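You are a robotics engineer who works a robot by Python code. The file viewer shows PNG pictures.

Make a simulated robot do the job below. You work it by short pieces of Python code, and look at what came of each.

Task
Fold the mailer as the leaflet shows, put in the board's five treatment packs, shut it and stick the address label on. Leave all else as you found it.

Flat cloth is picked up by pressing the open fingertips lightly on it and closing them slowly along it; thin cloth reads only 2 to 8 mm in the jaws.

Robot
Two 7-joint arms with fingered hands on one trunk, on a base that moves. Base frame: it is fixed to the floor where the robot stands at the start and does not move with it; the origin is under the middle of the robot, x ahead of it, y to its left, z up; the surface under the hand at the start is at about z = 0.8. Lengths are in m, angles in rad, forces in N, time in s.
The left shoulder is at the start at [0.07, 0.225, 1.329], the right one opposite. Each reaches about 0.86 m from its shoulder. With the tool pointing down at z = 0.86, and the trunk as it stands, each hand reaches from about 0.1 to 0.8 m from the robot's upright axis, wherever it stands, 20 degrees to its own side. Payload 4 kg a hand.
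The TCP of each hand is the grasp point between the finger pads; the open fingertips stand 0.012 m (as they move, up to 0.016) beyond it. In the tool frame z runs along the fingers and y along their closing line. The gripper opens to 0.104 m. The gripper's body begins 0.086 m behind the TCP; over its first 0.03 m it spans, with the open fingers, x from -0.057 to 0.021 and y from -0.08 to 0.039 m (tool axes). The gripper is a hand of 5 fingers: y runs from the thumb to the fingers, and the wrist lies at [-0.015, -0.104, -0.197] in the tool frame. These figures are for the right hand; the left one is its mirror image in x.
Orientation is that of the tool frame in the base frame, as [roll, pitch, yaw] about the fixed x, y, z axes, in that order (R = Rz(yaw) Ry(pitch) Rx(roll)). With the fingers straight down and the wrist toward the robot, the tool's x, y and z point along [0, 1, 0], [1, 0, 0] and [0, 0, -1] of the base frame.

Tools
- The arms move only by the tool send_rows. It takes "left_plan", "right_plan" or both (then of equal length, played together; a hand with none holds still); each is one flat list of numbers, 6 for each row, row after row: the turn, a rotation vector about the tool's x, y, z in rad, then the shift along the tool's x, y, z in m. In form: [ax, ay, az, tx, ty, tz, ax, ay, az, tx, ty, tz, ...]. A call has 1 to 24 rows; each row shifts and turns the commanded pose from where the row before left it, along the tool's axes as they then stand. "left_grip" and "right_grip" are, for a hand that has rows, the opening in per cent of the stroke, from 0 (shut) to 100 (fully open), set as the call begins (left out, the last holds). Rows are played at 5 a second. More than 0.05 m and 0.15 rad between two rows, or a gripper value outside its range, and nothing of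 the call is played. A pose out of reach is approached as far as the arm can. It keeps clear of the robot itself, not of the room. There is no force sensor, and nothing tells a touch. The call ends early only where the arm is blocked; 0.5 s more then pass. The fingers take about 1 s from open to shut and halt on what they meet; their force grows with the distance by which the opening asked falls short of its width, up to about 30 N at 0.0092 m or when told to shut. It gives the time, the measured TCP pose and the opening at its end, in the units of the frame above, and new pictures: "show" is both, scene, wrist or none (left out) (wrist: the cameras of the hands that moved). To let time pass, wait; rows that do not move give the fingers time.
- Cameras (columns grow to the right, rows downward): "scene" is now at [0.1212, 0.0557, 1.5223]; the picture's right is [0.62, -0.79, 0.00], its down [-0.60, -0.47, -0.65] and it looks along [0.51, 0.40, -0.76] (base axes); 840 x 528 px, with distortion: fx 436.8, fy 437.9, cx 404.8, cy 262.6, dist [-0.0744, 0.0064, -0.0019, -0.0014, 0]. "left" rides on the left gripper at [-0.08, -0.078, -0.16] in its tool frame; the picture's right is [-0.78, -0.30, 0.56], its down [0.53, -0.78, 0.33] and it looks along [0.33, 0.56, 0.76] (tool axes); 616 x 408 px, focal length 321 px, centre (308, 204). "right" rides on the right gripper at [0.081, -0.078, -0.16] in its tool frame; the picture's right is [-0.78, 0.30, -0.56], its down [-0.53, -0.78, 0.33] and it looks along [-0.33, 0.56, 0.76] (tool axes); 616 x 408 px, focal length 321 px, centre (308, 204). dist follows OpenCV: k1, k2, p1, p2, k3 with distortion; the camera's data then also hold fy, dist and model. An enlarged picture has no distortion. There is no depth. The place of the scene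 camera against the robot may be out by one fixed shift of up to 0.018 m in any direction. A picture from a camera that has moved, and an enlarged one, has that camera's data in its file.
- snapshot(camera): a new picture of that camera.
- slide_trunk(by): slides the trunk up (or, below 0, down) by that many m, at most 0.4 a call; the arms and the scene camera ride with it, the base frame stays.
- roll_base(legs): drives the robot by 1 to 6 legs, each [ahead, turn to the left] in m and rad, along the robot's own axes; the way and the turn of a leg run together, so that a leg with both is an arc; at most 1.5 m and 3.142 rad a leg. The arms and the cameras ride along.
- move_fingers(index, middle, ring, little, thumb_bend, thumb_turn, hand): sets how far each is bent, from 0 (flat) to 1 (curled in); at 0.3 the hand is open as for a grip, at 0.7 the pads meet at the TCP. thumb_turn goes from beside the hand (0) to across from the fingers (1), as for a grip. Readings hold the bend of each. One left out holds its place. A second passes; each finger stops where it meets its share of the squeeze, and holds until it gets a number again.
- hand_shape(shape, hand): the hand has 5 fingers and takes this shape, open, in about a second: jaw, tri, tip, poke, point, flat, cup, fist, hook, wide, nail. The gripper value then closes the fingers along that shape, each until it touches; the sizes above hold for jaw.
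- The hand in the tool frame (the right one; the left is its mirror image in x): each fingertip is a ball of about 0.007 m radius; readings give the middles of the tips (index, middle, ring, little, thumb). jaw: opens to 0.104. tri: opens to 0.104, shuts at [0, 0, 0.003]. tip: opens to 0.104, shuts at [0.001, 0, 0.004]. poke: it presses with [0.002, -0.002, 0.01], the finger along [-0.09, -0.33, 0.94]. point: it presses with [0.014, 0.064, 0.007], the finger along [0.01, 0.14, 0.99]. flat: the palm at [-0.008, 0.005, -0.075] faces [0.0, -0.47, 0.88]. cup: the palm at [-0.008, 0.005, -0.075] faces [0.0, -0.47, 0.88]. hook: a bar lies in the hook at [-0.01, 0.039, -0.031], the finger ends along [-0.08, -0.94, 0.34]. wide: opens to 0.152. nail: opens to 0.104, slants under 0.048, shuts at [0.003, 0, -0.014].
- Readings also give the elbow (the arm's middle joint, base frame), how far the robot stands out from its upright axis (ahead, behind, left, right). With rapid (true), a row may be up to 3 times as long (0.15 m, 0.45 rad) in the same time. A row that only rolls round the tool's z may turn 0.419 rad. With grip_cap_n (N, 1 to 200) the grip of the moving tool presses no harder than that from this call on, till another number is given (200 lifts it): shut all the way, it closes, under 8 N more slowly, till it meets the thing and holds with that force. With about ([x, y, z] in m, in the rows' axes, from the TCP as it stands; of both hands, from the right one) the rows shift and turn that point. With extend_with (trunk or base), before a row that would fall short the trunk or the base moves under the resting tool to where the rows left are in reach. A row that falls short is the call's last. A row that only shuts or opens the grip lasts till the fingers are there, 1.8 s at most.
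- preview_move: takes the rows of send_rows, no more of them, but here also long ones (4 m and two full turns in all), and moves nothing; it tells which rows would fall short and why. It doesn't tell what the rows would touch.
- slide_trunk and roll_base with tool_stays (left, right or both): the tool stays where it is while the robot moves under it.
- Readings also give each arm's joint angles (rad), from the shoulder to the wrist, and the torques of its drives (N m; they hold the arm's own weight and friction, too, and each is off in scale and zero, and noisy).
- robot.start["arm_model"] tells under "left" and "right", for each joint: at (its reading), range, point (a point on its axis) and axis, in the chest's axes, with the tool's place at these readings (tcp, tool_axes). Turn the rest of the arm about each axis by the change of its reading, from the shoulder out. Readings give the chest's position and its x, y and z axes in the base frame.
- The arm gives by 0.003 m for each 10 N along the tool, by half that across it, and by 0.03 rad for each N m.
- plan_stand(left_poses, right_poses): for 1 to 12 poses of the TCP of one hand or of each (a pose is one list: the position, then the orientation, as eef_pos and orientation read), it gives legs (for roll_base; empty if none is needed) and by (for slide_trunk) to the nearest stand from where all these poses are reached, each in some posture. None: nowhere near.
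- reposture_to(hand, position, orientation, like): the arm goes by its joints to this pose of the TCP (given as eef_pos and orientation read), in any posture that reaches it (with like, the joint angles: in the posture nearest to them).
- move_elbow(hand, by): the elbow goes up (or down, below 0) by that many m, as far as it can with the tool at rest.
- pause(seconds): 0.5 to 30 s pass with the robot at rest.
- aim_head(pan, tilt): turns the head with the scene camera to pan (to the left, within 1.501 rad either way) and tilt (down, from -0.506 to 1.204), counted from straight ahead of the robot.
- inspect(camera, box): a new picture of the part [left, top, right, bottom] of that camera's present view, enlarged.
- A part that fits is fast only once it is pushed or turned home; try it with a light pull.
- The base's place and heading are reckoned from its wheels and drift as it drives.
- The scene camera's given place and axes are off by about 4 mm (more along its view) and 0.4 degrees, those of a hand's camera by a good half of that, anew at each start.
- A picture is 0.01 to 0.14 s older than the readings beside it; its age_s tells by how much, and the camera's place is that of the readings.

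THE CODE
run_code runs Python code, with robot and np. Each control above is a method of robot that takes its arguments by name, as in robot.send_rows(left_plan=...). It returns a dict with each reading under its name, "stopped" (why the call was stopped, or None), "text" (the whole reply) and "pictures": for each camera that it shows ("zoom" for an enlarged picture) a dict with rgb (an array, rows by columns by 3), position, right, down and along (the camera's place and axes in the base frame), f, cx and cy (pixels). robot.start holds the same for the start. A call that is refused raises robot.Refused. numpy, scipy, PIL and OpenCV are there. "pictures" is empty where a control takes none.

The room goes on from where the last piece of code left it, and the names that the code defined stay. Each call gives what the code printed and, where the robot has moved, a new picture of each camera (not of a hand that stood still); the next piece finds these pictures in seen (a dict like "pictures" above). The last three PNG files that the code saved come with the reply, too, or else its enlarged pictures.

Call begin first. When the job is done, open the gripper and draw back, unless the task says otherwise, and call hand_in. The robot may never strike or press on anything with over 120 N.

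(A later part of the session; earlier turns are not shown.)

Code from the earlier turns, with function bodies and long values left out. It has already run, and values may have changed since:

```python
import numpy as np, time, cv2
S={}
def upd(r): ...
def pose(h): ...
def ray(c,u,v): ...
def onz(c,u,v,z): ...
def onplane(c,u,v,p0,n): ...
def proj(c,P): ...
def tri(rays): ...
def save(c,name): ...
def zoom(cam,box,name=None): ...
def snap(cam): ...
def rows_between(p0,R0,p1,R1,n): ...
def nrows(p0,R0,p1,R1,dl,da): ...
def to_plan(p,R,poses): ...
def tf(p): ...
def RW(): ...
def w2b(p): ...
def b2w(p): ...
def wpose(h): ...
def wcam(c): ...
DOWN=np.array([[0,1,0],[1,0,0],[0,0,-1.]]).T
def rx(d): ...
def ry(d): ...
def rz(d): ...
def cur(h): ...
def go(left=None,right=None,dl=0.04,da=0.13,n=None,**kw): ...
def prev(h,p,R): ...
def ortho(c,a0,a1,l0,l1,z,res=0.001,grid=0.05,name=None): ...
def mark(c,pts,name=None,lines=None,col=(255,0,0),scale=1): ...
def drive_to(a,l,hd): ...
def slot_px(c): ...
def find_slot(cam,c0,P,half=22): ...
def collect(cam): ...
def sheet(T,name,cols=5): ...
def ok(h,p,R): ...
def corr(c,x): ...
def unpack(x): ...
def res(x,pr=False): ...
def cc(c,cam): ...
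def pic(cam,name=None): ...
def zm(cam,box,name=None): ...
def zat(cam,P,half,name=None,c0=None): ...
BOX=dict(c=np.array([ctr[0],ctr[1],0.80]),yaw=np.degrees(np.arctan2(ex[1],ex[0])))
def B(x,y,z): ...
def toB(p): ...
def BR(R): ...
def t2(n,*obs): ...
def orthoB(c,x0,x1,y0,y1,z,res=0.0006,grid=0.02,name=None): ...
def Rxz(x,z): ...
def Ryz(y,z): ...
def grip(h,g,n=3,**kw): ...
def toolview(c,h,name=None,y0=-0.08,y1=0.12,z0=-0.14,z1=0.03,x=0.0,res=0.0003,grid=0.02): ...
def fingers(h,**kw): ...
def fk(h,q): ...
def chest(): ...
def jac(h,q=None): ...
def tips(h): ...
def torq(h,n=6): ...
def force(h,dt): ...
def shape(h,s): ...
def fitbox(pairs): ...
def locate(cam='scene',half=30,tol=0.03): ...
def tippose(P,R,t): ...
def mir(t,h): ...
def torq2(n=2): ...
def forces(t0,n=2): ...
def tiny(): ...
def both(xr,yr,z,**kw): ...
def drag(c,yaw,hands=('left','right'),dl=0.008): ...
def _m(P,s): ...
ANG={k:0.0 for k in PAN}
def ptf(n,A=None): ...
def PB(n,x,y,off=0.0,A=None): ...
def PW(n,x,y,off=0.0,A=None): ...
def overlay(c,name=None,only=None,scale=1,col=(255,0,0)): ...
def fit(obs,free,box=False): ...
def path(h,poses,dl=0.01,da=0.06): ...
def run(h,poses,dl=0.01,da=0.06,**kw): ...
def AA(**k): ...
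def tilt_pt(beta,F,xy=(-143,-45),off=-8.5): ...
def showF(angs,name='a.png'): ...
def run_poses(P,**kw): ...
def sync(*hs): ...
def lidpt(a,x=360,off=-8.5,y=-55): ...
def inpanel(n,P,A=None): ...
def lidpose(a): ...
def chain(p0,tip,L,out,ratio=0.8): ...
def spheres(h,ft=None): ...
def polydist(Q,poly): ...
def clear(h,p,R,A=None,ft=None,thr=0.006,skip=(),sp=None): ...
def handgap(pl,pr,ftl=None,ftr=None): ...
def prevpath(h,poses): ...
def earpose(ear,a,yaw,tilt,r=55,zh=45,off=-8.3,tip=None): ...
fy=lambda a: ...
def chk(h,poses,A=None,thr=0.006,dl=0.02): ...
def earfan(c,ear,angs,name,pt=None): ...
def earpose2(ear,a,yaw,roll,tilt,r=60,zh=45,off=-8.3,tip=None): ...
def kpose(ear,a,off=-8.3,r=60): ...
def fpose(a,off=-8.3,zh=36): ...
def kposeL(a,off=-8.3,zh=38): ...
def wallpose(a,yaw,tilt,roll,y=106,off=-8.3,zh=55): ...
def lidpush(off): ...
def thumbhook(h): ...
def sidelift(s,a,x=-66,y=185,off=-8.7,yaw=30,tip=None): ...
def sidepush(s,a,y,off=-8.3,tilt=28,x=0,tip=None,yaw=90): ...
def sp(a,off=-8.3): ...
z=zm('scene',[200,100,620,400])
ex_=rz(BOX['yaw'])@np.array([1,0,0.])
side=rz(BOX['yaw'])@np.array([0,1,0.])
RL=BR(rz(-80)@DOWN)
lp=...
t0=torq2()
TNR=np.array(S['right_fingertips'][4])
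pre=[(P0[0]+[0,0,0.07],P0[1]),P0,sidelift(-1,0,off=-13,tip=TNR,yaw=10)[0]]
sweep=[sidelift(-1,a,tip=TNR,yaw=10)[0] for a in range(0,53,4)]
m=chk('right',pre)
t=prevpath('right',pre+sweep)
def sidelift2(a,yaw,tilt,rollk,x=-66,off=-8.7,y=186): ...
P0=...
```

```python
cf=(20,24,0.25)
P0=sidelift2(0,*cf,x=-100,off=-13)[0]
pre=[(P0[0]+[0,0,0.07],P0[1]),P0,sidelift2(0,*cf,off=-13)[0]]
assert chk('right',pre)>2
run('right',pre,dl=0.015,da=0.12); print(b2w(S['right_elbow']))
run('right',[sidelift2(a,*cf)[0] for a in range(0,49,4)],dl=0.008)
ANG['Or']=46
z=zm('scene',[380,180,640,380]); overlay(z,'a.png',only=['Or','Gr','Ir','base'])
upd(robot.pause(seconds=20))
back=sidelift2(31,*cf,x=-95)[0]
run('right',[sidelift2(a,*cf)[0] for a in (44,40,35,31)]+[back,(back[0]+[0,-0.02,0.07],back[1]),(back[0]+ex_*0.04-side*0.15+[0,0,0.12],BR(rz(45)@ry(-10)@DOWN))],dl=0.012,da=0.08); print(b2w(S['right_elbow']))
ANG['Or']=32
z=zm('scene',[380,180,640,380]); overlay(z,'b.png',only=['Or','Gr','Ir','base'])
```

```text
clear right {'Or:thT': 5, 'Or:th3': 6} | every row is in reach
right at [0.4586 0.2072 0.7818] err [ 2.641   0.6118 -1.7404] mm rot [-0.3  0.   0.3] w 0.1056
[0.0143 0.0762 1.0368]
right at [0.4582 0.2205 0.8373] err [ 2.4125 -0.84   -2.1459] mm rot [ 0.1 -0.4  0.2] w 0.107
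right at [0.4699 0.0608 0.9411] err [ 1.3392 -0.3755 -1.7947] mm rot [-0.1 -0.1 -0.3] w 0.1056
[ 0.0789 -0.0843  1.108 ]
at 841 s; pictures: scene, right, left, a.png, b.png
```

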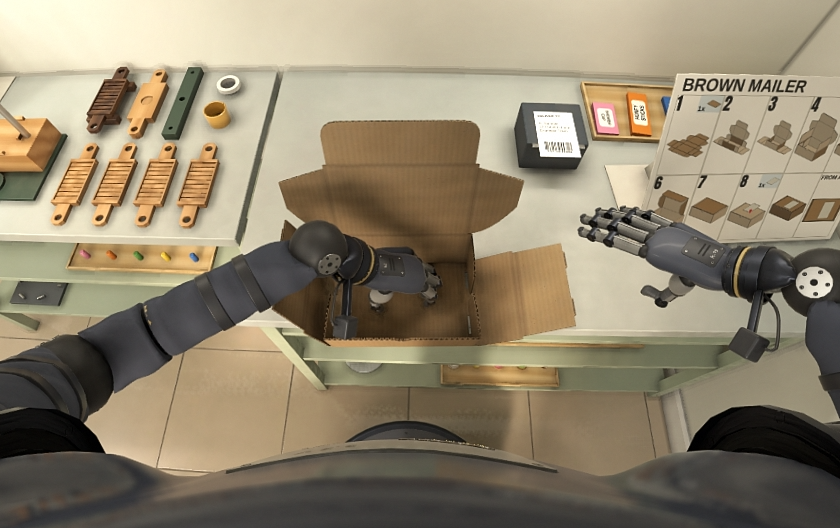

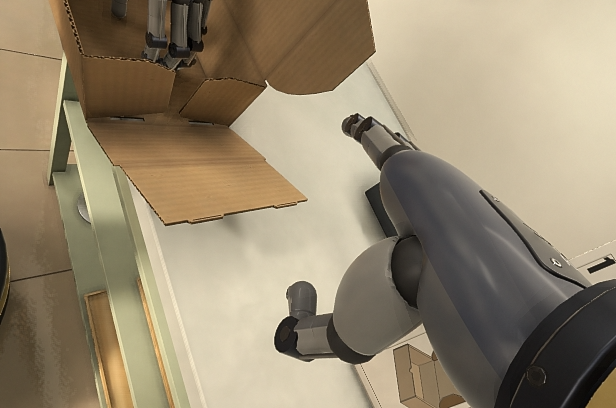

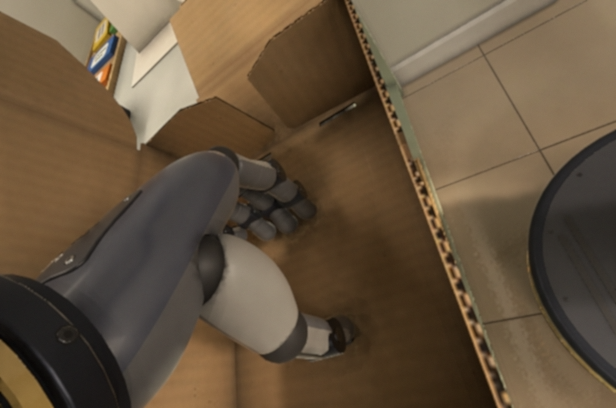

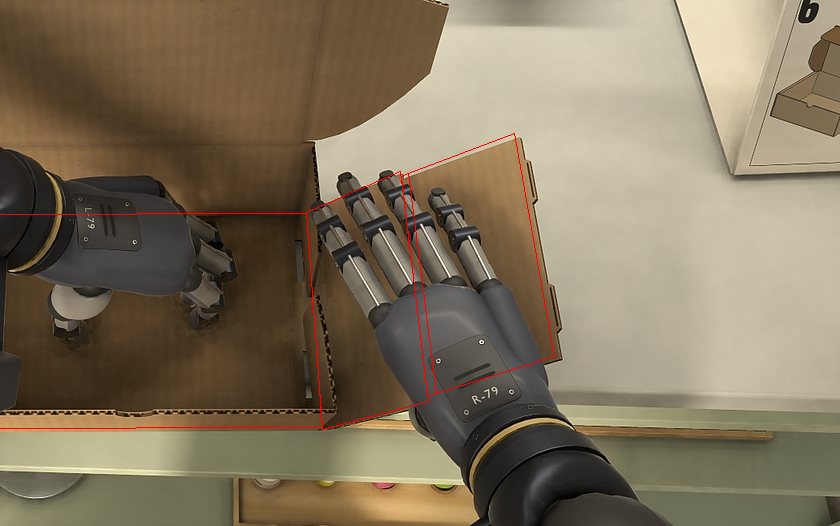

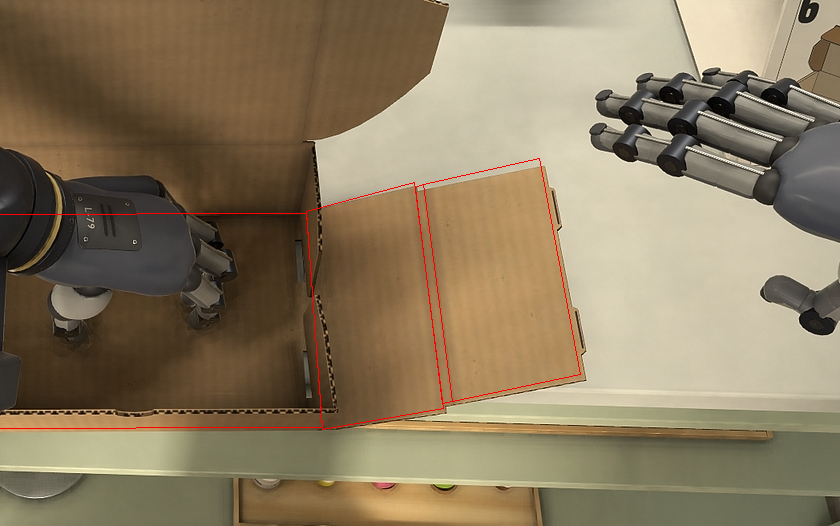

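```python
ANG['Or']=29
fingers('right',thumb_bend=0.0,thumb_turn=0.0); upd(robot.pause(seconds=1))
fingers('right',index=0.12,middle=0.14,ring=0.10,little=0.0); upd(robot.pause(seconds=1.5)); print(S['right_fingertips'])
MTR=np.array(S['right_fingertips'][1])
P0=sidepush(-1,29,262,off=-21,tip=MTR,yaw=85)[0]
pre=[(P0[0]-side*0.05+[0,0,0.07],P0[1]),(P0[0]-side*0.04,P0[1]),P0]
sweep=[sidepush(-1,a,262,tip=MTR,yaw=85)[0] for a in list(range(29,94,4))+[96]]
m=chk('right',pre); t=prevpath('right',pre+sweep); print(t,handgap(cur('left'),sweep[-1])); assert m>2 and t.startswith('every')
run('right',pre,dl=0.02,da=0.12); print(b2w(S['right_elbow']))
run('right',sweep,dl=0.012); print(b2w(S['right_elbow']))
ANG['Or']=89; ANG['Gr']=6; ANG['Ir']=6
z=zm('scene',[400,200,560,350]); overlay(z,'a.png',only=['Or','Gr','Ir','base'])
```

```text
[[0.0086, 0.0829, -0.0108], [-0.0114, 0.0855, -0.0047], [-0.0315, 0.0858, -0.013], [-0.0525, 0.0764, -0.0368], [0.1066, -0.0457, -0.0902]]
clear right {'Ir:mid2': 5, 'Ir:idx2': 5, 'Ir:mid3': 5, 'Ir:idx3': 6} | every row is in reach
every row is in reach (85, 'palm', 'midT')
right at [0.4806 0.0575 0.8077] err [ 1.4515 -1.7644 -0.2135] mm rot [ 0.  -0.2  0.1] w 0.1653
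[ 0.2113 -0.0477  1.0528]
right at [0.4787 0.2012 0.899 ] err [ 1.08   -0.4646 -1.2918] mm rot [ 0.1 -0.1  0. ] w 0.1653
[ 0.1783 -0.0364  1.0471]
at 853 s; pictures: scene, right, a.png
```

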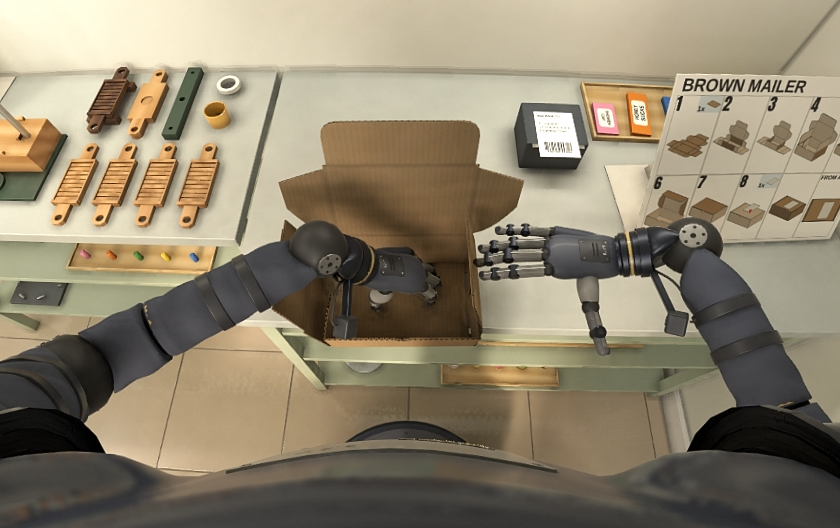

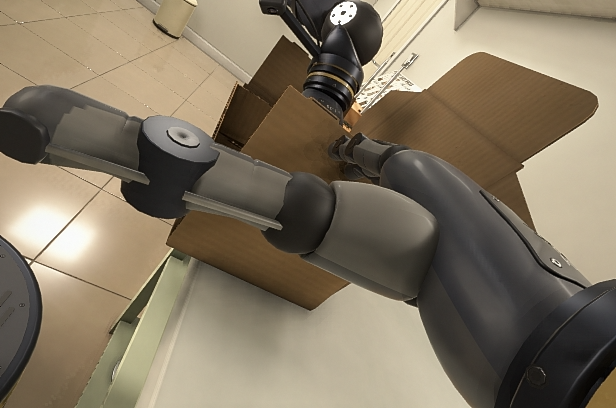

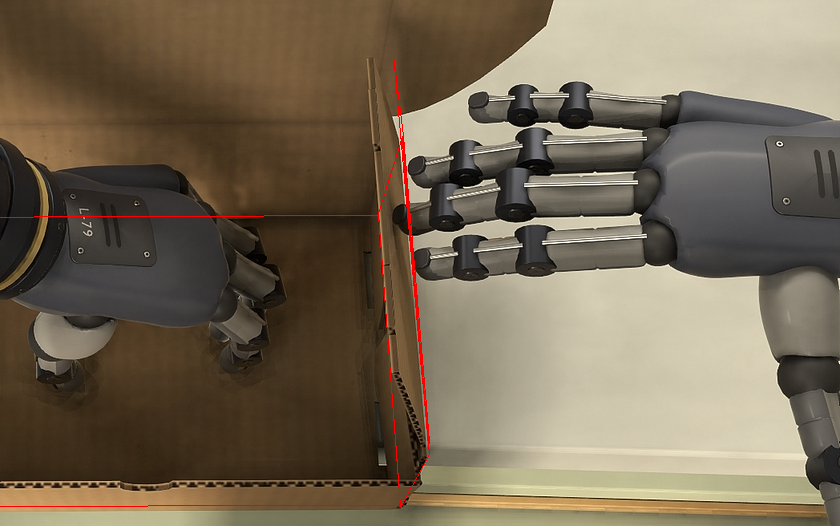

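```python
upd(robot.pause(seconds=20))
run('right',[sidepush(-1,a,262,tip=MTR,yaw=85)[0] for a in (88,80,72,64,58)],dl=0.015,verbose=False)
run('right',[(cur('right')[0]-side*0.04+[0,0,0.04],cur('right')[1])],dl=0.02,verbose=False)
shape('right','jaw'); grip('right',100,5)
go(left=(B(-0.008,0.0,0.025),RL),verbose=False)
print(clear('left',B(-0.008,0.042,0.02),RL))
go(left=(B(-0.008,0.042,0.025),RL),dl=0.015,verbose=False); t0=torq2(); go(left=(B(-0.008,0.042,0.003),RL),dl=0.005); print(forces(t0))
JT={}
for g in (100,80,60,40,20,8):
    grip('right',g,5); JT[g]=np.array(S['right_fingertips']); print(g,S['right_gripper_width'],JT[g][[0,1,2,4]].ravel())
grip('right',100,5)
ANG['Or']=68; ANG['Gr']=5; ANG['Ir']=5
z=zm('scene',[380,180,640,380]); overlay(z,'a.png')
```

```text
{}
left at [0.4864 0.4255 0.8141] err [ 1.5385 -2.0857 11.1   ] mm rot [-0.3 -0.6  0.4] w 0.0647
{'left': array([-0.9,  2.4, 22.4]), 'right': array([ 0.3,  0.6, -0.1])}
100 0.0968 [ 0.006   0.0574  0.003  -0.0113  0.0594  0.0039 -0.028   0.0593 -0.0004  0.0008 -0.0593  0.0013]
80 0.0813 [ 0.0059  0.0494  0.0046 -0.011   0.049   0.004  -0.0278  0.0487  0.0001  0.     -0.0488  0.0028]
60 0.0615 [ 0.006   0.0378  0.0032 -0.0114  0.0378  0.0038 -0.0274  0.0394  0.0006  0.0005 -0.0396  0.0027]
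40 0.0423 [ 0.0057  0.0283  0.0041 -0.0115  0.0284  0.0036 -0.028   0.0292 -0.0003  0.0001 -0.0289  0.0034]
20 0.0195 [ 0.0058  0.0177  0.0039 -0.0114  0.0179  0.0045 -0.0276  0.0179  0.     -0.0002 -0.0184  0.0025]
8 0.007 [ 0.0063  0.0111  0.0046 -0.0106  0.0102  0.0036 -0.0281  0.012   0.      0.0004 -0.0118  0.0029]
at 897 s; pictures: scene, right, left, a.png
```

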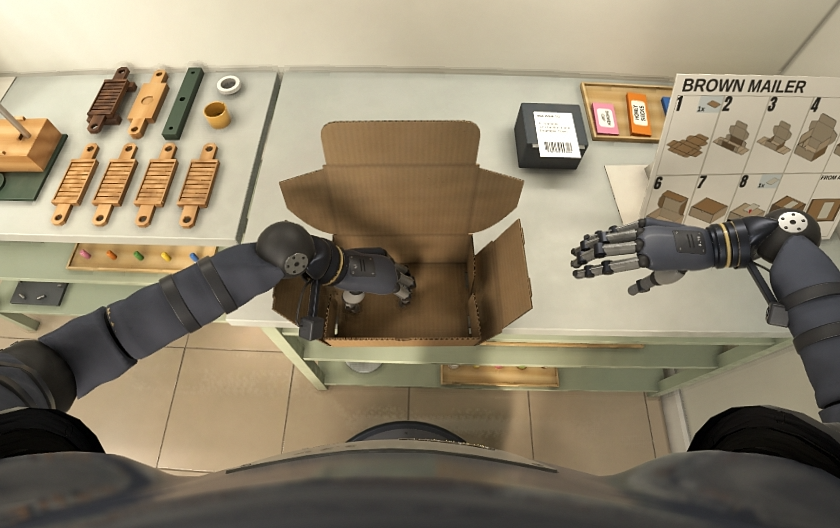

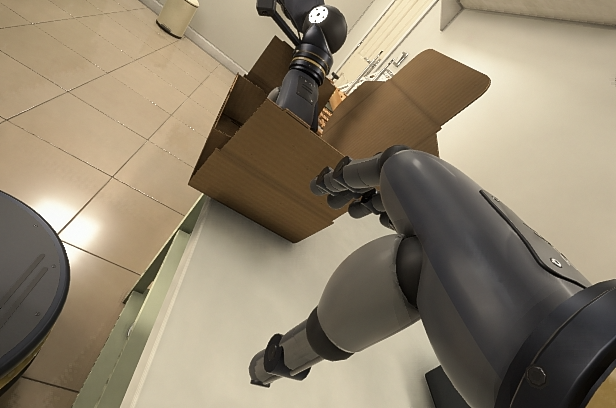

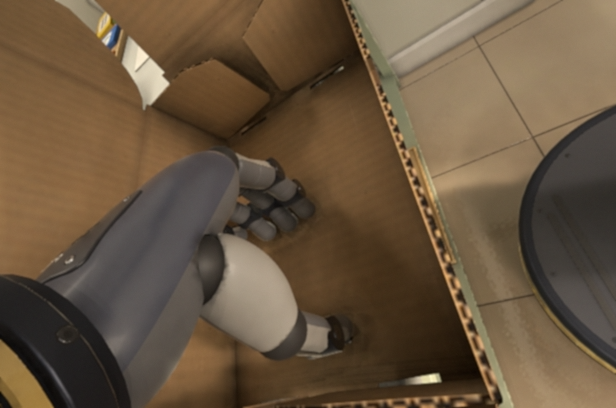

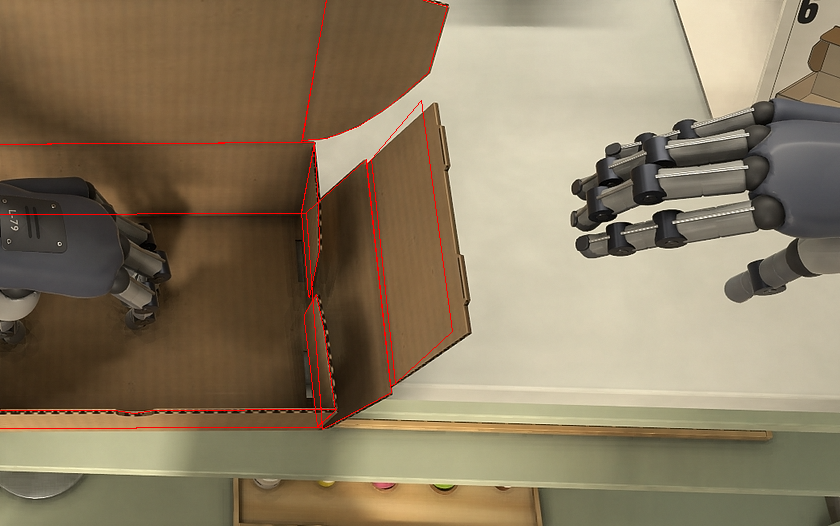

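```python
lib11=r'''
def jawtips(g,h):
    hs=0.0075+0.00052*g
    ft=np.array([[0.006,hs,0.004],[-0.0113,hs,0.004],[-0.028,hs+0.001,0.0],[-0.043,hs+0.002,-0.012-0.007*g/100],[0,-hs,0.003]])
    return ft*[-1,1,1] if h=='left' else ft
def roll(s,al,phi,x=0.004,squeeze=0.0,off=-8.3,tilt0=35,zt=37):
    c='l' if s>0 else 'r'; h='left' if s>0 else 'right'
    A=AA(**{'O'+c:al,'G'+c:phi/2,'I'+c:phi/2})
    r=np.interp(phi,[0,100,180],[57,54,45])
    F=PB('I'+c,x*1000,s*(203+r),off,A)
    free=F+0.119*np.array([0,s*np.cos(np.radians(tilt0)),-np.sin(np.radians(tilt0))])
    wall=PB('O'+c,x*1000,s*(118.5+zt),-8.8,A)
    w=np.clip((phi-60)/40,0,1); T=free*(1-w)+wall*w
    d=F-T; D=np.linalg.norm(d); tilt=np.degrees(np.arctan2(d[2],-s*d[1]))
    g=float(np.clip(((D-squeeze)/2-0.0075)/0.00052,0,100))
    R=BR(rz(-s*90)@ry(-tilt)@DOWN); mid=B(*((F+T)/2))
    return tippose(mid,R,mir([-0.0113,0,0.0035],h)),g,A,tilt
'''
open('lib11.py','w').write(lib11); exec(lib11)
steps=[(68,3),(80,6),(90,12),(90,30),(90,45),(90,60),(90,75),(90,90),(90,105),(90,120),(90,135),(90,150),(90,165),(90,180)]
for al,phi in steps:
    P,g,A,tilt=roll(-1,al,phi); ft=jawtips(g,'right')
    c={k:v for k,v in clear('right',*P,A,ft=ft,thr=0.003).items()}
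    print(al,phi,round(g),round(tilt),c,handgap(wpose('left'),P,ftr=ft),{k:v for k,v in clear('left',*wpose('left'),A,thr=0.01).items() if k[:2]=='Ir'})
print(prevpath('right',[roll(-1,*s)[0] for s in steps]))
```

```text
68 3 100 35 {'Ir:mid2': -3, 'Ir:mid3': -2, 'Ir:midT': 0, 'Ir:idxT': 0, 'Ir:ringT': 0, 'Ir:ring3': 1, 'Ir:ring2': 2, 'Ir:idx3': 2} (164, 'mid1', 'midT') {}
80 6 100 35 {'Ir:idxT': 0, 'Ir:midT': 0, 'Ir:mid3': 1, 'Ir:ringT': 1, 'Ir:mid2': 2} (142, 'mid1', 'midT') {}
90 12 100 35 {'Ir:idxT': 0, 'Ir:midT': 0, 'Ir:ringT': 2, 'Ir:mid3': 2} (116, 'mid1', 'midT') {}
90 30 100 35 {'Ir:idxT': 0, 'Ir:midT': 0} (98, 'mid1', 'midT') {}
90 45 100 35 {'Ir:idxT': 0, 'Ir:midT': 0} (82, 'mid1', 'midT') {}
90 60 100 35 {'Ir:idxT': 0, 'Ir:midT': 0} (68, 'mid1', 'midT') {}
90 75 90 39 {'Ir:midT': 0, 'Ir:idxT': 0} (55, 'mid1', 'midT') {}
90 90 76 38 {'Ir:idxT': 0, 'Ir:midT': 0} (44, 'mid1', 'midT') {}
90 105 61 30 {'Ir:idxT': 0, 'Ir:midT': 0, 'Or:thT': 1} (37, 'mid1', 'midT') {}
90 120 51 22 {'Ir:idxT': 0, 'Ir:midT': 0, 'Or:thT': 0} (34, 'mid1', 'mid2') {}
90 135 41 14 {'Ir:idxT': 0, 'Ir:midT': 0, 'Or:thT': 0, 'Ir:ringT': 3} (33, 'mid1', 'mid2') {}
90 150 30 7 {'Ir:idxT': 0, 'Ir:midT': 0, 'Or:thT': 0, 'Ir:ringT': 3} (37, 'mid1', 'mid2') {}
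90 165 19 -1 {'Ir:midT': 0, 'Ir:idxT': 0, 'Or:thT': 0, 'Ir:ringT': 2} (37, 'mid1', 'mid1') {}
90 180 8 -9 {'FEr:idxT': -3, 'Ir:midT': 0, 'Or:thT': 0, 'Ir:idxT': 0, 'Ir:ringT': 2, 'FEr:idx3': 2, 'KEr:midT': 3} (41, 'mid1', 'mid1') {}
every row is in reach
at 899 s; pictures: scene
```

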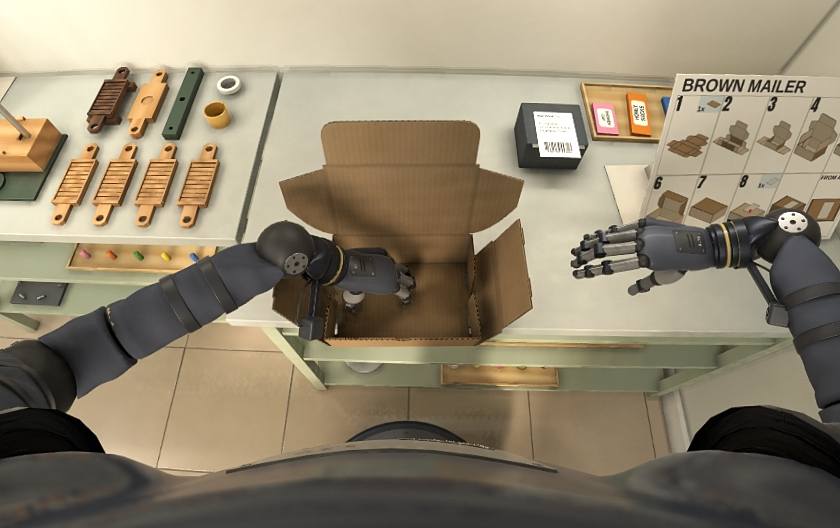

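```python
ANG['Gr']=ANG['Ir']=1.5
P0=roll(-1,68,3,off=-20)[0]
pre=[(P0[0]-side*0.02+[0,0,0.01],P0[1]),P0]
assert chk('right',pre)>2
run('right',pre,dl=0.015,da=0.08); t0=torq2(1)
run('right',[roll(-1,*s)[0] for s in [(68,3),(74,4),(80,6),(85,9),(90,12),(90,20),(90,30),(90,40),(90,50),(90,60)]],dl=0.006); print(forces(t0,1))
def look_roll(s,phi,name='a.png'):
    c='l' if s>0 else 'r'; ANG['O'+c]=90; ANG['G'+c]=ANG['I'+c]=phi/2
    z=zm('scene',[400,215,540,355] if s<0 else [270,215,410,355]); a=np.array(overlay(z,None,only=['O'+c,'G'+c,'I'+c]))
    save(a,name); return z
z=look_roll(-1,60)
```

```text
clear right {} | every row is in reach
right at [0.4891 0.1456 0.8948] err [ 0.4319 -1.8087 -0.6413] mm rot [-0.1 -0.1  0.1] w 0.0959
right at [0.4889 0.2617 0.8865] err [ 1.5998 -1.2442 -1.7234] mm rot [ 0.2 -0.1  0. ] w 0.0961
{'left': array([ 0.6, -1. , -1.5]), 'right': array([ 0.3, -6.1,  3.5])}
at 909 s; pictures: scene, right, a.png
```

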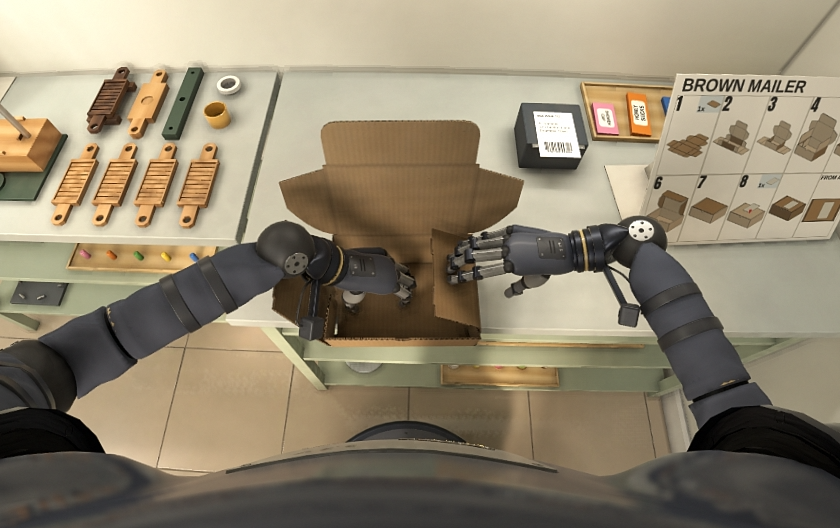

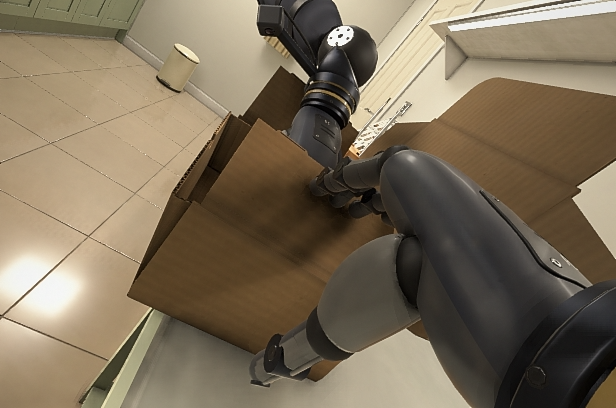

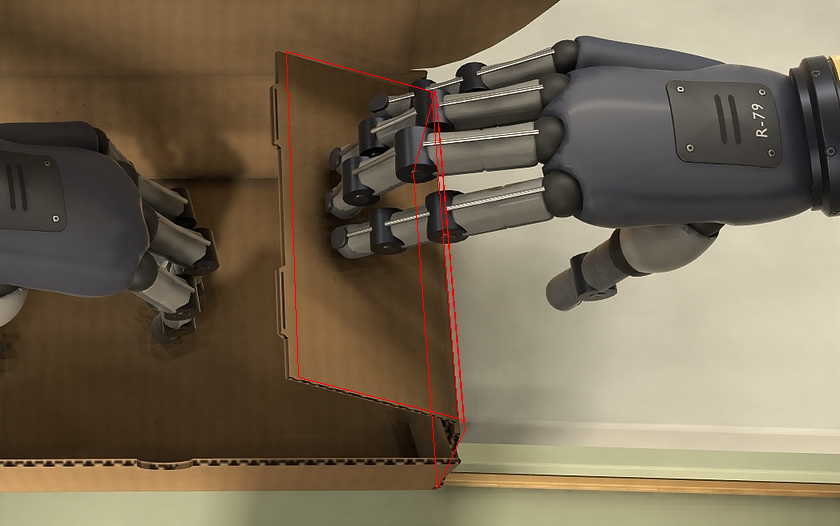

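```python
def rollstep(s,phi,al=91,**kw):
    h='left' if s>0 else 'right'
    P,g,A,tilt=roll(s,al,phi,**kw)
    run_poses({h:rows_between(*cur(h),*P,max(3,nrows(*cur(h),*P,0.004,0.05)))},grips={h:g},verbose=False)
    return g
for phi in (67.5,75,82.5,90,97.5,105,112):
    g=rollstep(-1,phi); print(phi,round(g),S['right_gripper_width'],forces(t0,1)['right'],toB(tips('right')[1]).round(4),toB(tips('right')[4]).round(4))
z=look_roll(-1,112)
```

```text
67.5 95 0.097 [-0.1 -6.9  3. ] [ 0.0047 -0.0672  0.1099] [-0.0063 -0.1587  0.0416]
75 90 0.0936 [-0. -8.  3.] [ 0.0041 -0.0631  0.1026] [-0.007  -0.1478  0.0359]
82.5 84 0.0862 [-0.1 -8.8  3.5] [ 0.0056 -0.06    0.0967] [-0.0057 -0.1419  0.033 ]
90 76 0.0794 [-0.8 -7.   3.5] [ 0.0046 -0.0584  0.0886] [-0.0067 -0.134   0.0335]
97.5 67 0.0685 [-0.7 -8.2  4.1] [ 0.0051 -0.0598  0.0834] [-0.0067 -0.1268  0.0386]
105 61 0.0628 [-0.1 -7.   4.6] [ 0.0062 -0.0585  0.0745] [-0.0057 -0.1261  0.0386]
112 56 0.0554 [-0.3 -8.3  6.1] [ 0.0057 -0.0619  0.0685] [-0.0056 -0.1258  0.0377]
at 922 s; pictures: scene, right, a.png
```

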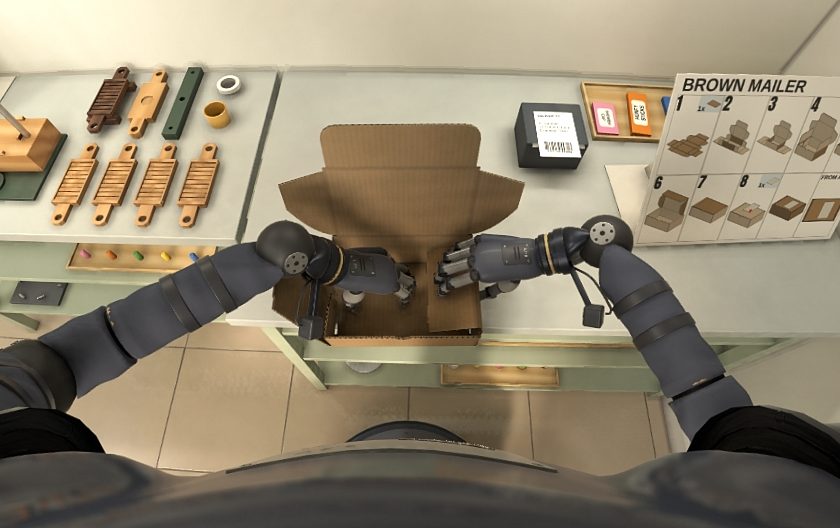

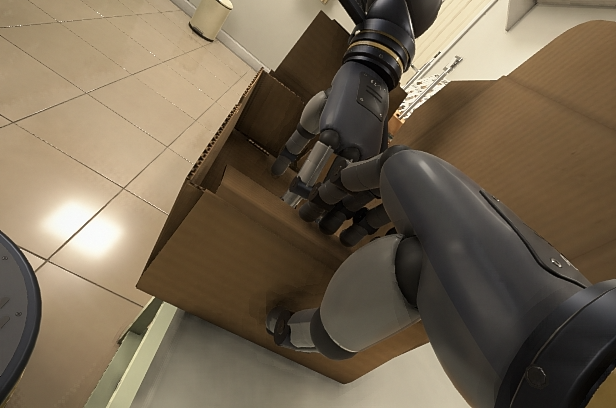

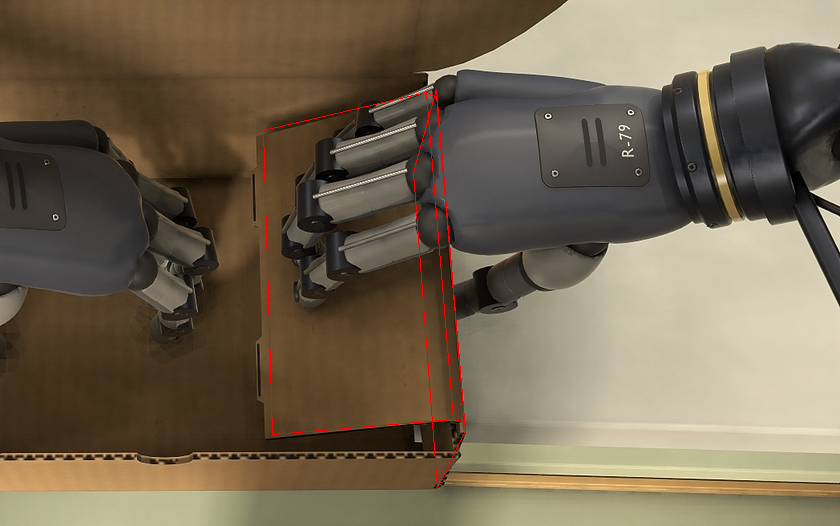

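```python
for phi in (120,127,134,141,148,154,160):
    g=rollstep(-1,phi,al=90.5); print(phi,round(g),S['right_gripper_width'],forces(t0,1)['right'],toB(tips('right')[1]).round(4),toB(tips('right')[4]).round(4))
z=look_roll(-1,160)
lz=zat('left',PW('base',0,-105,15),85,'b.png')
```

```text
120 51 0.0515 [-0.9 -6.   5.1] [ 0.0046 -0.0647  0.0626] [-0.0061 -0.1285  0.0379]
127 46 0.0461 [-1.5 -7.4  6.3] [ 0.005  -0.0691  0.0559] [-0.0052 -0.1278  0.0366]
134 41 0.041 [-1.7 -6.3  6.6] [ 0.0063 -0.0727  0.05  ] [-0.0049 -0.1264  0.0371]
141 37 0.0351 [-1.7 -6.3  6.1] [ 0.0054 -0.0762  0.0473] [-0.0059 -0.1268  0.0378]
148 32 0.0308 [-2.5 -6.   5.1] [ 0.0065 -0.0806  0.0427] [-0.0056 -0.1277  0.038 ]
154 27 0.0263 [-2.2 -5.1  5.1] [ 0.0055 -0.0855  0.0389] [-0.0058 -0.1283  0.0373]
160 23 0.0221 [-2.7 -5.   4.1] [ 0.0048 -0.09    0.0371] [-0.0067 -0.1276  0.0369]
at 933 s; pictures: scene, right, a.png, b.png
```

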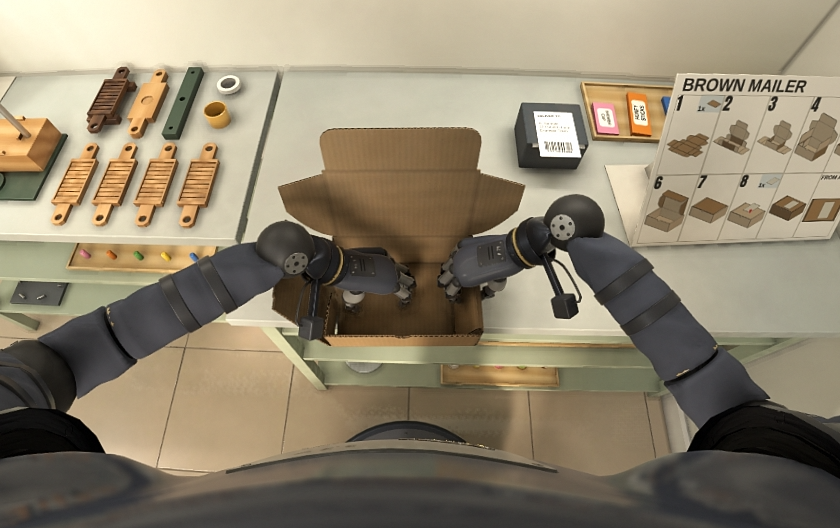

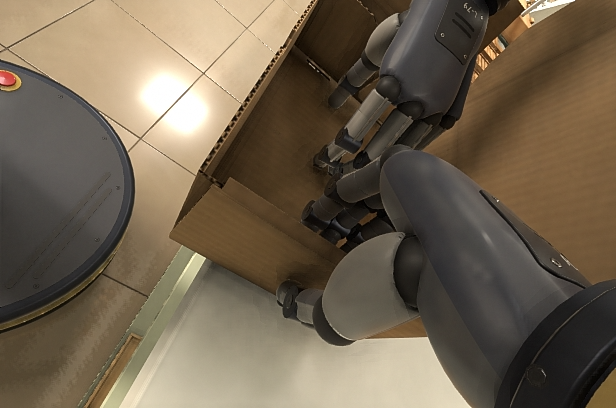

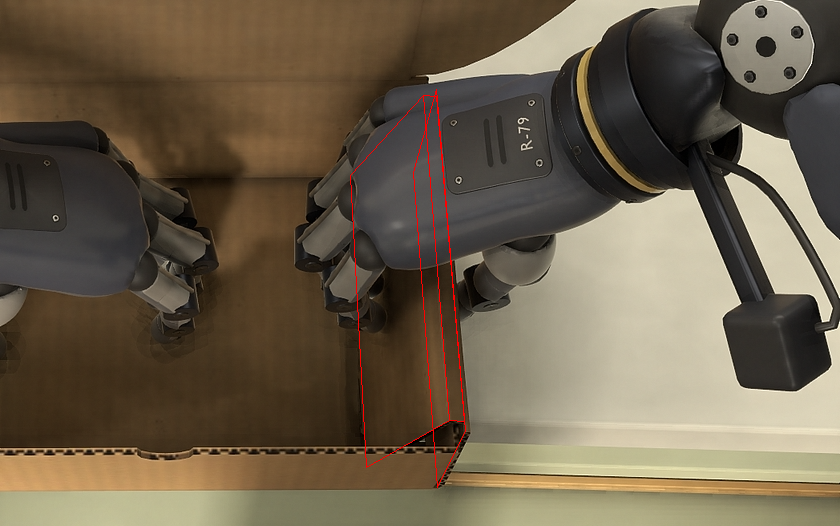

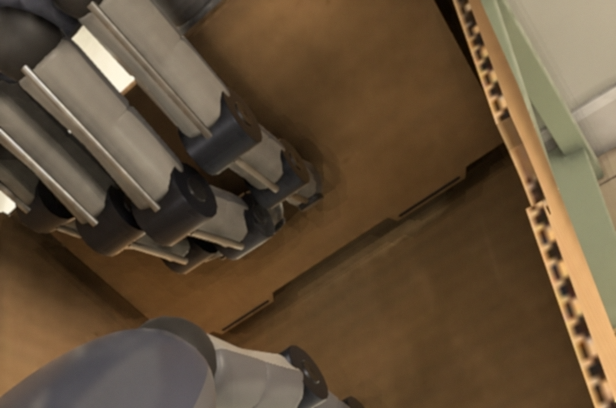

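```python
T=[]
def bright(rgb,gain=1.8): return np.clip(rgb.astype(float)*gain,0,255).astype(np.uint8)
for phi,sq in ((166,0),(171,0),(176,0),(180,0),(180,0.003)):
    g=rollstep(-1,phi,al=90.5,squeeze=sq); print(phi,round(g),S['right_gripper_width'],forces(t0,1)['right'],toB(tips('right')[1]).round(4),toB(tips('right')[4]).round(4))
    if phi>=171: T.append(bright(zat('left',PW('base',0,-108,8),60)['rgb']))
sheet(T,'a.png',2)
z=look_roll(-1,180,'b.png')
```

```text
166 18 0.019 [-3.  -5.   4.6] [ 0.0042 -0.0928  0.0363] [-0.0065 -0.1264  0.0384]
171 15 0.0153 [-3.3 -4.4  2.5] [ 0.0063 -0.0977  0.033 ] [-0.0048 -0.1278  0.0361]
176 11 0.0123 [-2.4 -4.7  2.7] [ 0.0051 -0.102   0.0353] [-0.0055 -0.1272  0.0374]
180 8 0.0098 [-2.4 -3.1  1.9] [ 0.0051 -0.1051  0.0339] [-0.0063 -0.1258  0.0395]
180 5 0.0087 [-4.2 -0.6  2.5] [ 0.0056 -0.1059  0.0359] [-0.0063 -0.1262  0.0391]
at 942 s; pictures: scene, right, a.png, b.png
```

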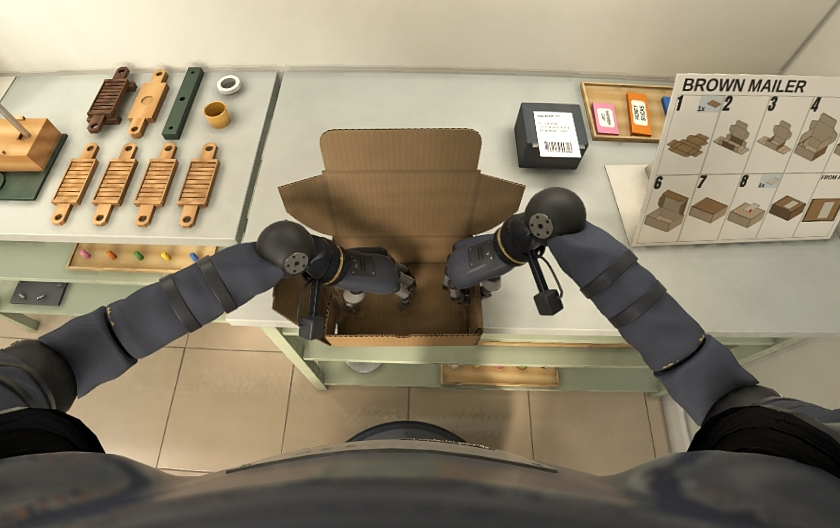

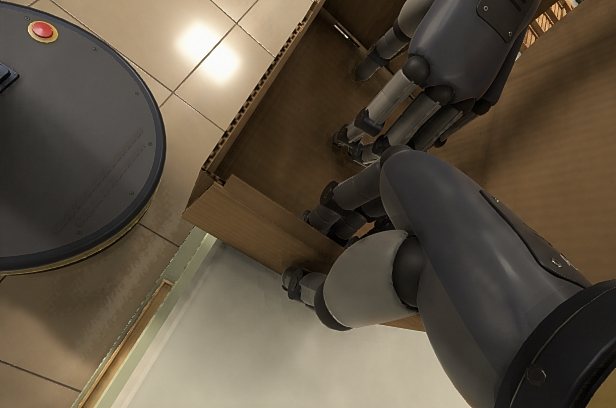

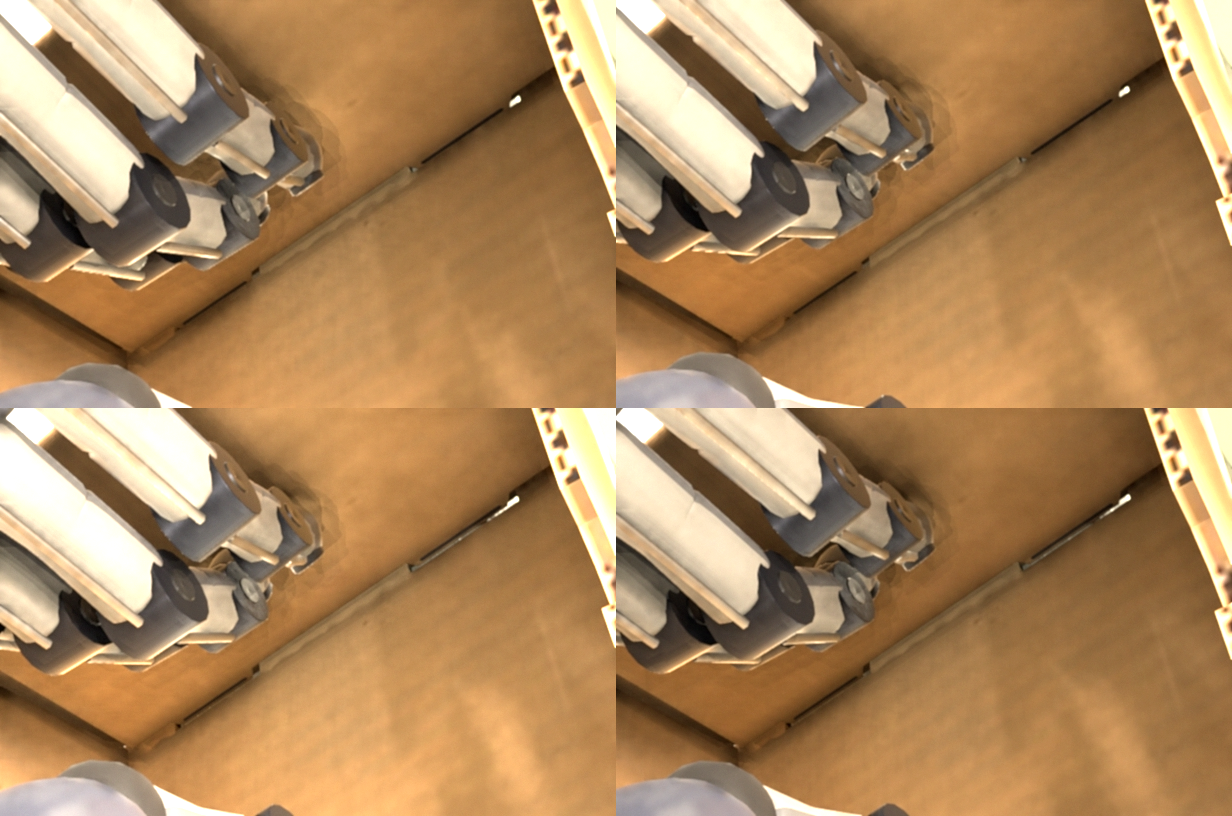

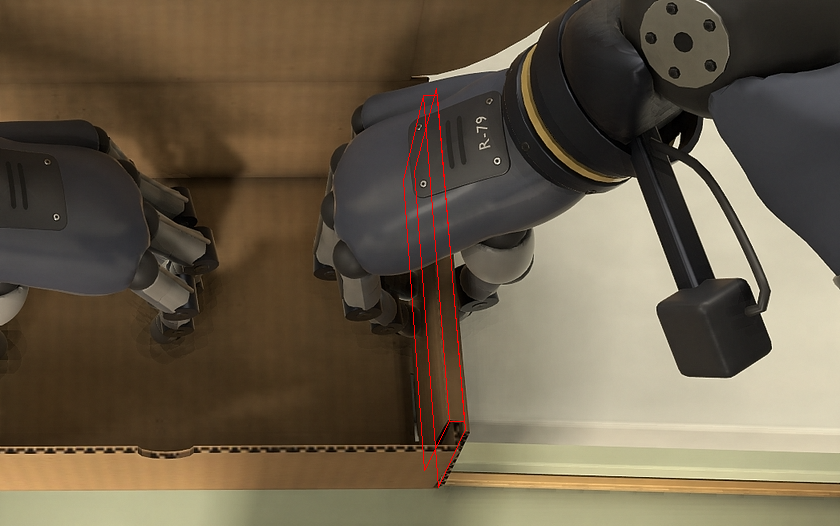

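```python
upd(robot.pause(seconds=30))
T=[]
for g in (15,35):
    grip('right',g,5); T.append(bright(zat('left',PW('base',0,-108,8),60)['rgb']))
sheet(T,'a.png',2)
p,R=cur('right'); run('right',[(p+[0,0,0.085],R),(B(-0.04,-0.25,0.16),BR(rz(55)@DOWN))],dl=0.015,da=0.1)
z=look_roll(-1,180,'b.png')
```

```text
right at [0.4587 0.1335 0.9591] err [ 2.6747 -1.752  -0.9   ] mm rot [0.3 0.1 0. ] w 0.0381
at 979 s; pictures: scene, right, a.png, b.png
```

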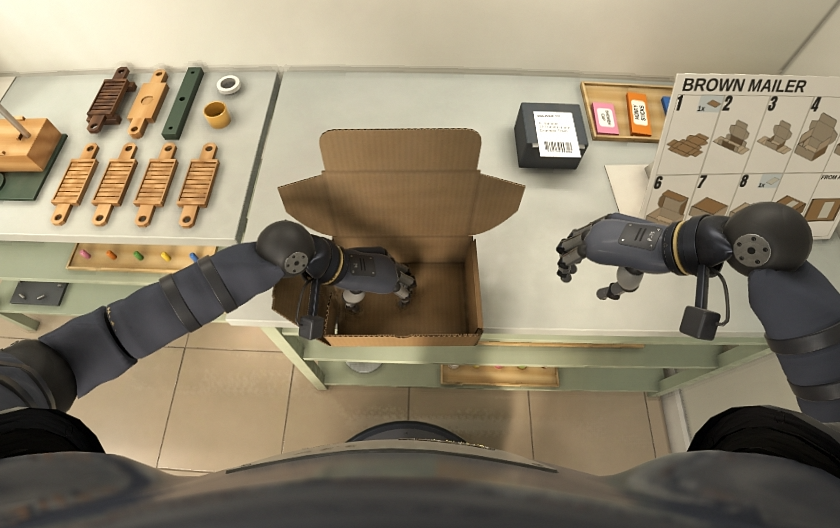

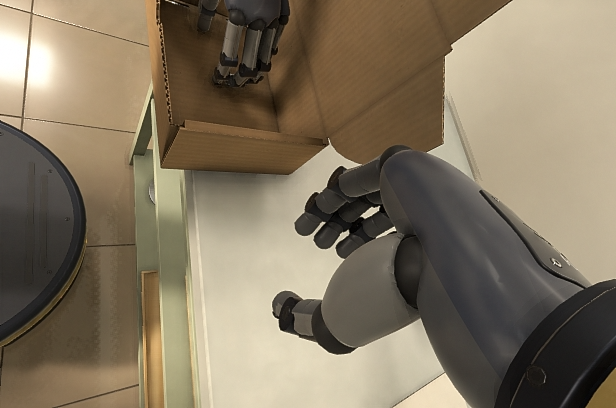

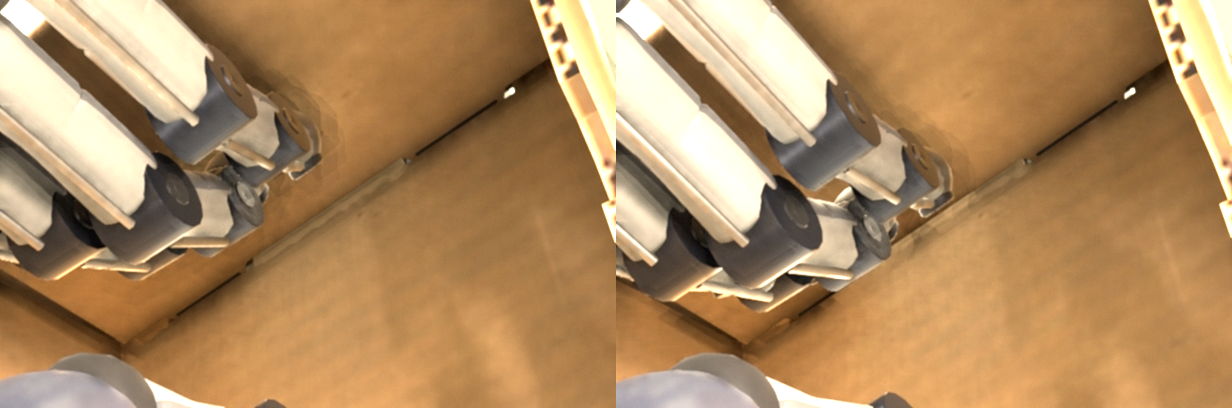

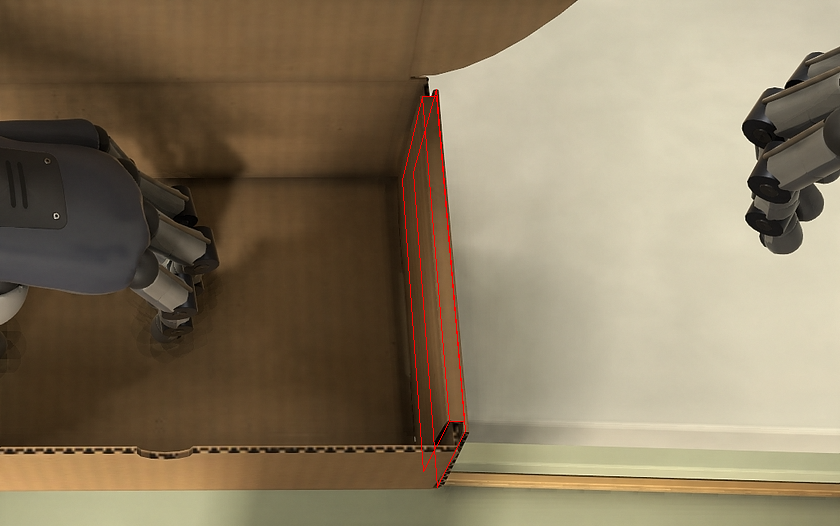

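```python
ANG['F']=84.5; ANG['K']=84; ANG['FEr']=ANG['KEr']=90
go(left=(B(-0.008,0.03,0.04),RL),dl=0.01,verbose=False)
lp=[(B(-0.012,0.02,0.22),RL),(B(-0.02,0.27,0.22),RL)]
assert chk('left',lp)>3
run('left',lp,dl=0.03,da=0.12,grips={'left':100})
grip('right',62,5)
RR=BR(rz(80)@DOWN)
rp=[(B(-0.015,-0.04,0.14),RR),(B(-0.008,-0.04,0.025),RR)]
assert chk('right',rp)>3
run('right',rp,dl=0.03,da=0.12); t0=torq2(); go(right=(B(-0.008,-0.04,0.003),RR),dl=0.005); print(forces(t0))
z=zm('scene',[200,100,620,400]); overlay(z,'b.png')
```

```text
clear left {} | every row is in reach
left at [0.4684 0.6573 1.0197] err [-1.8887  1.8757 -0.3   ] mm rot [-0.3 -0.4  0.1] w 0.0989
clear right {} | every row is in reach
right at [0.4862 0.3468 0.8245] err [ 0.4856  1.2739 -0.5   ] mm rot [0.2 0.1 0.2] w 0.0623
right at [0.4865 0.3466 0.8149] err [ 0.7337  1.0778 11.9   ] mm rot [ 0.2 -0.3  0.2] w 0.0665
{'left': array([ 0.2, -0.5, -1. ]), 'right': array([-2.5, -1.9, 25.6])}
at 993 s; pictures: scene, right, left, b.png
```

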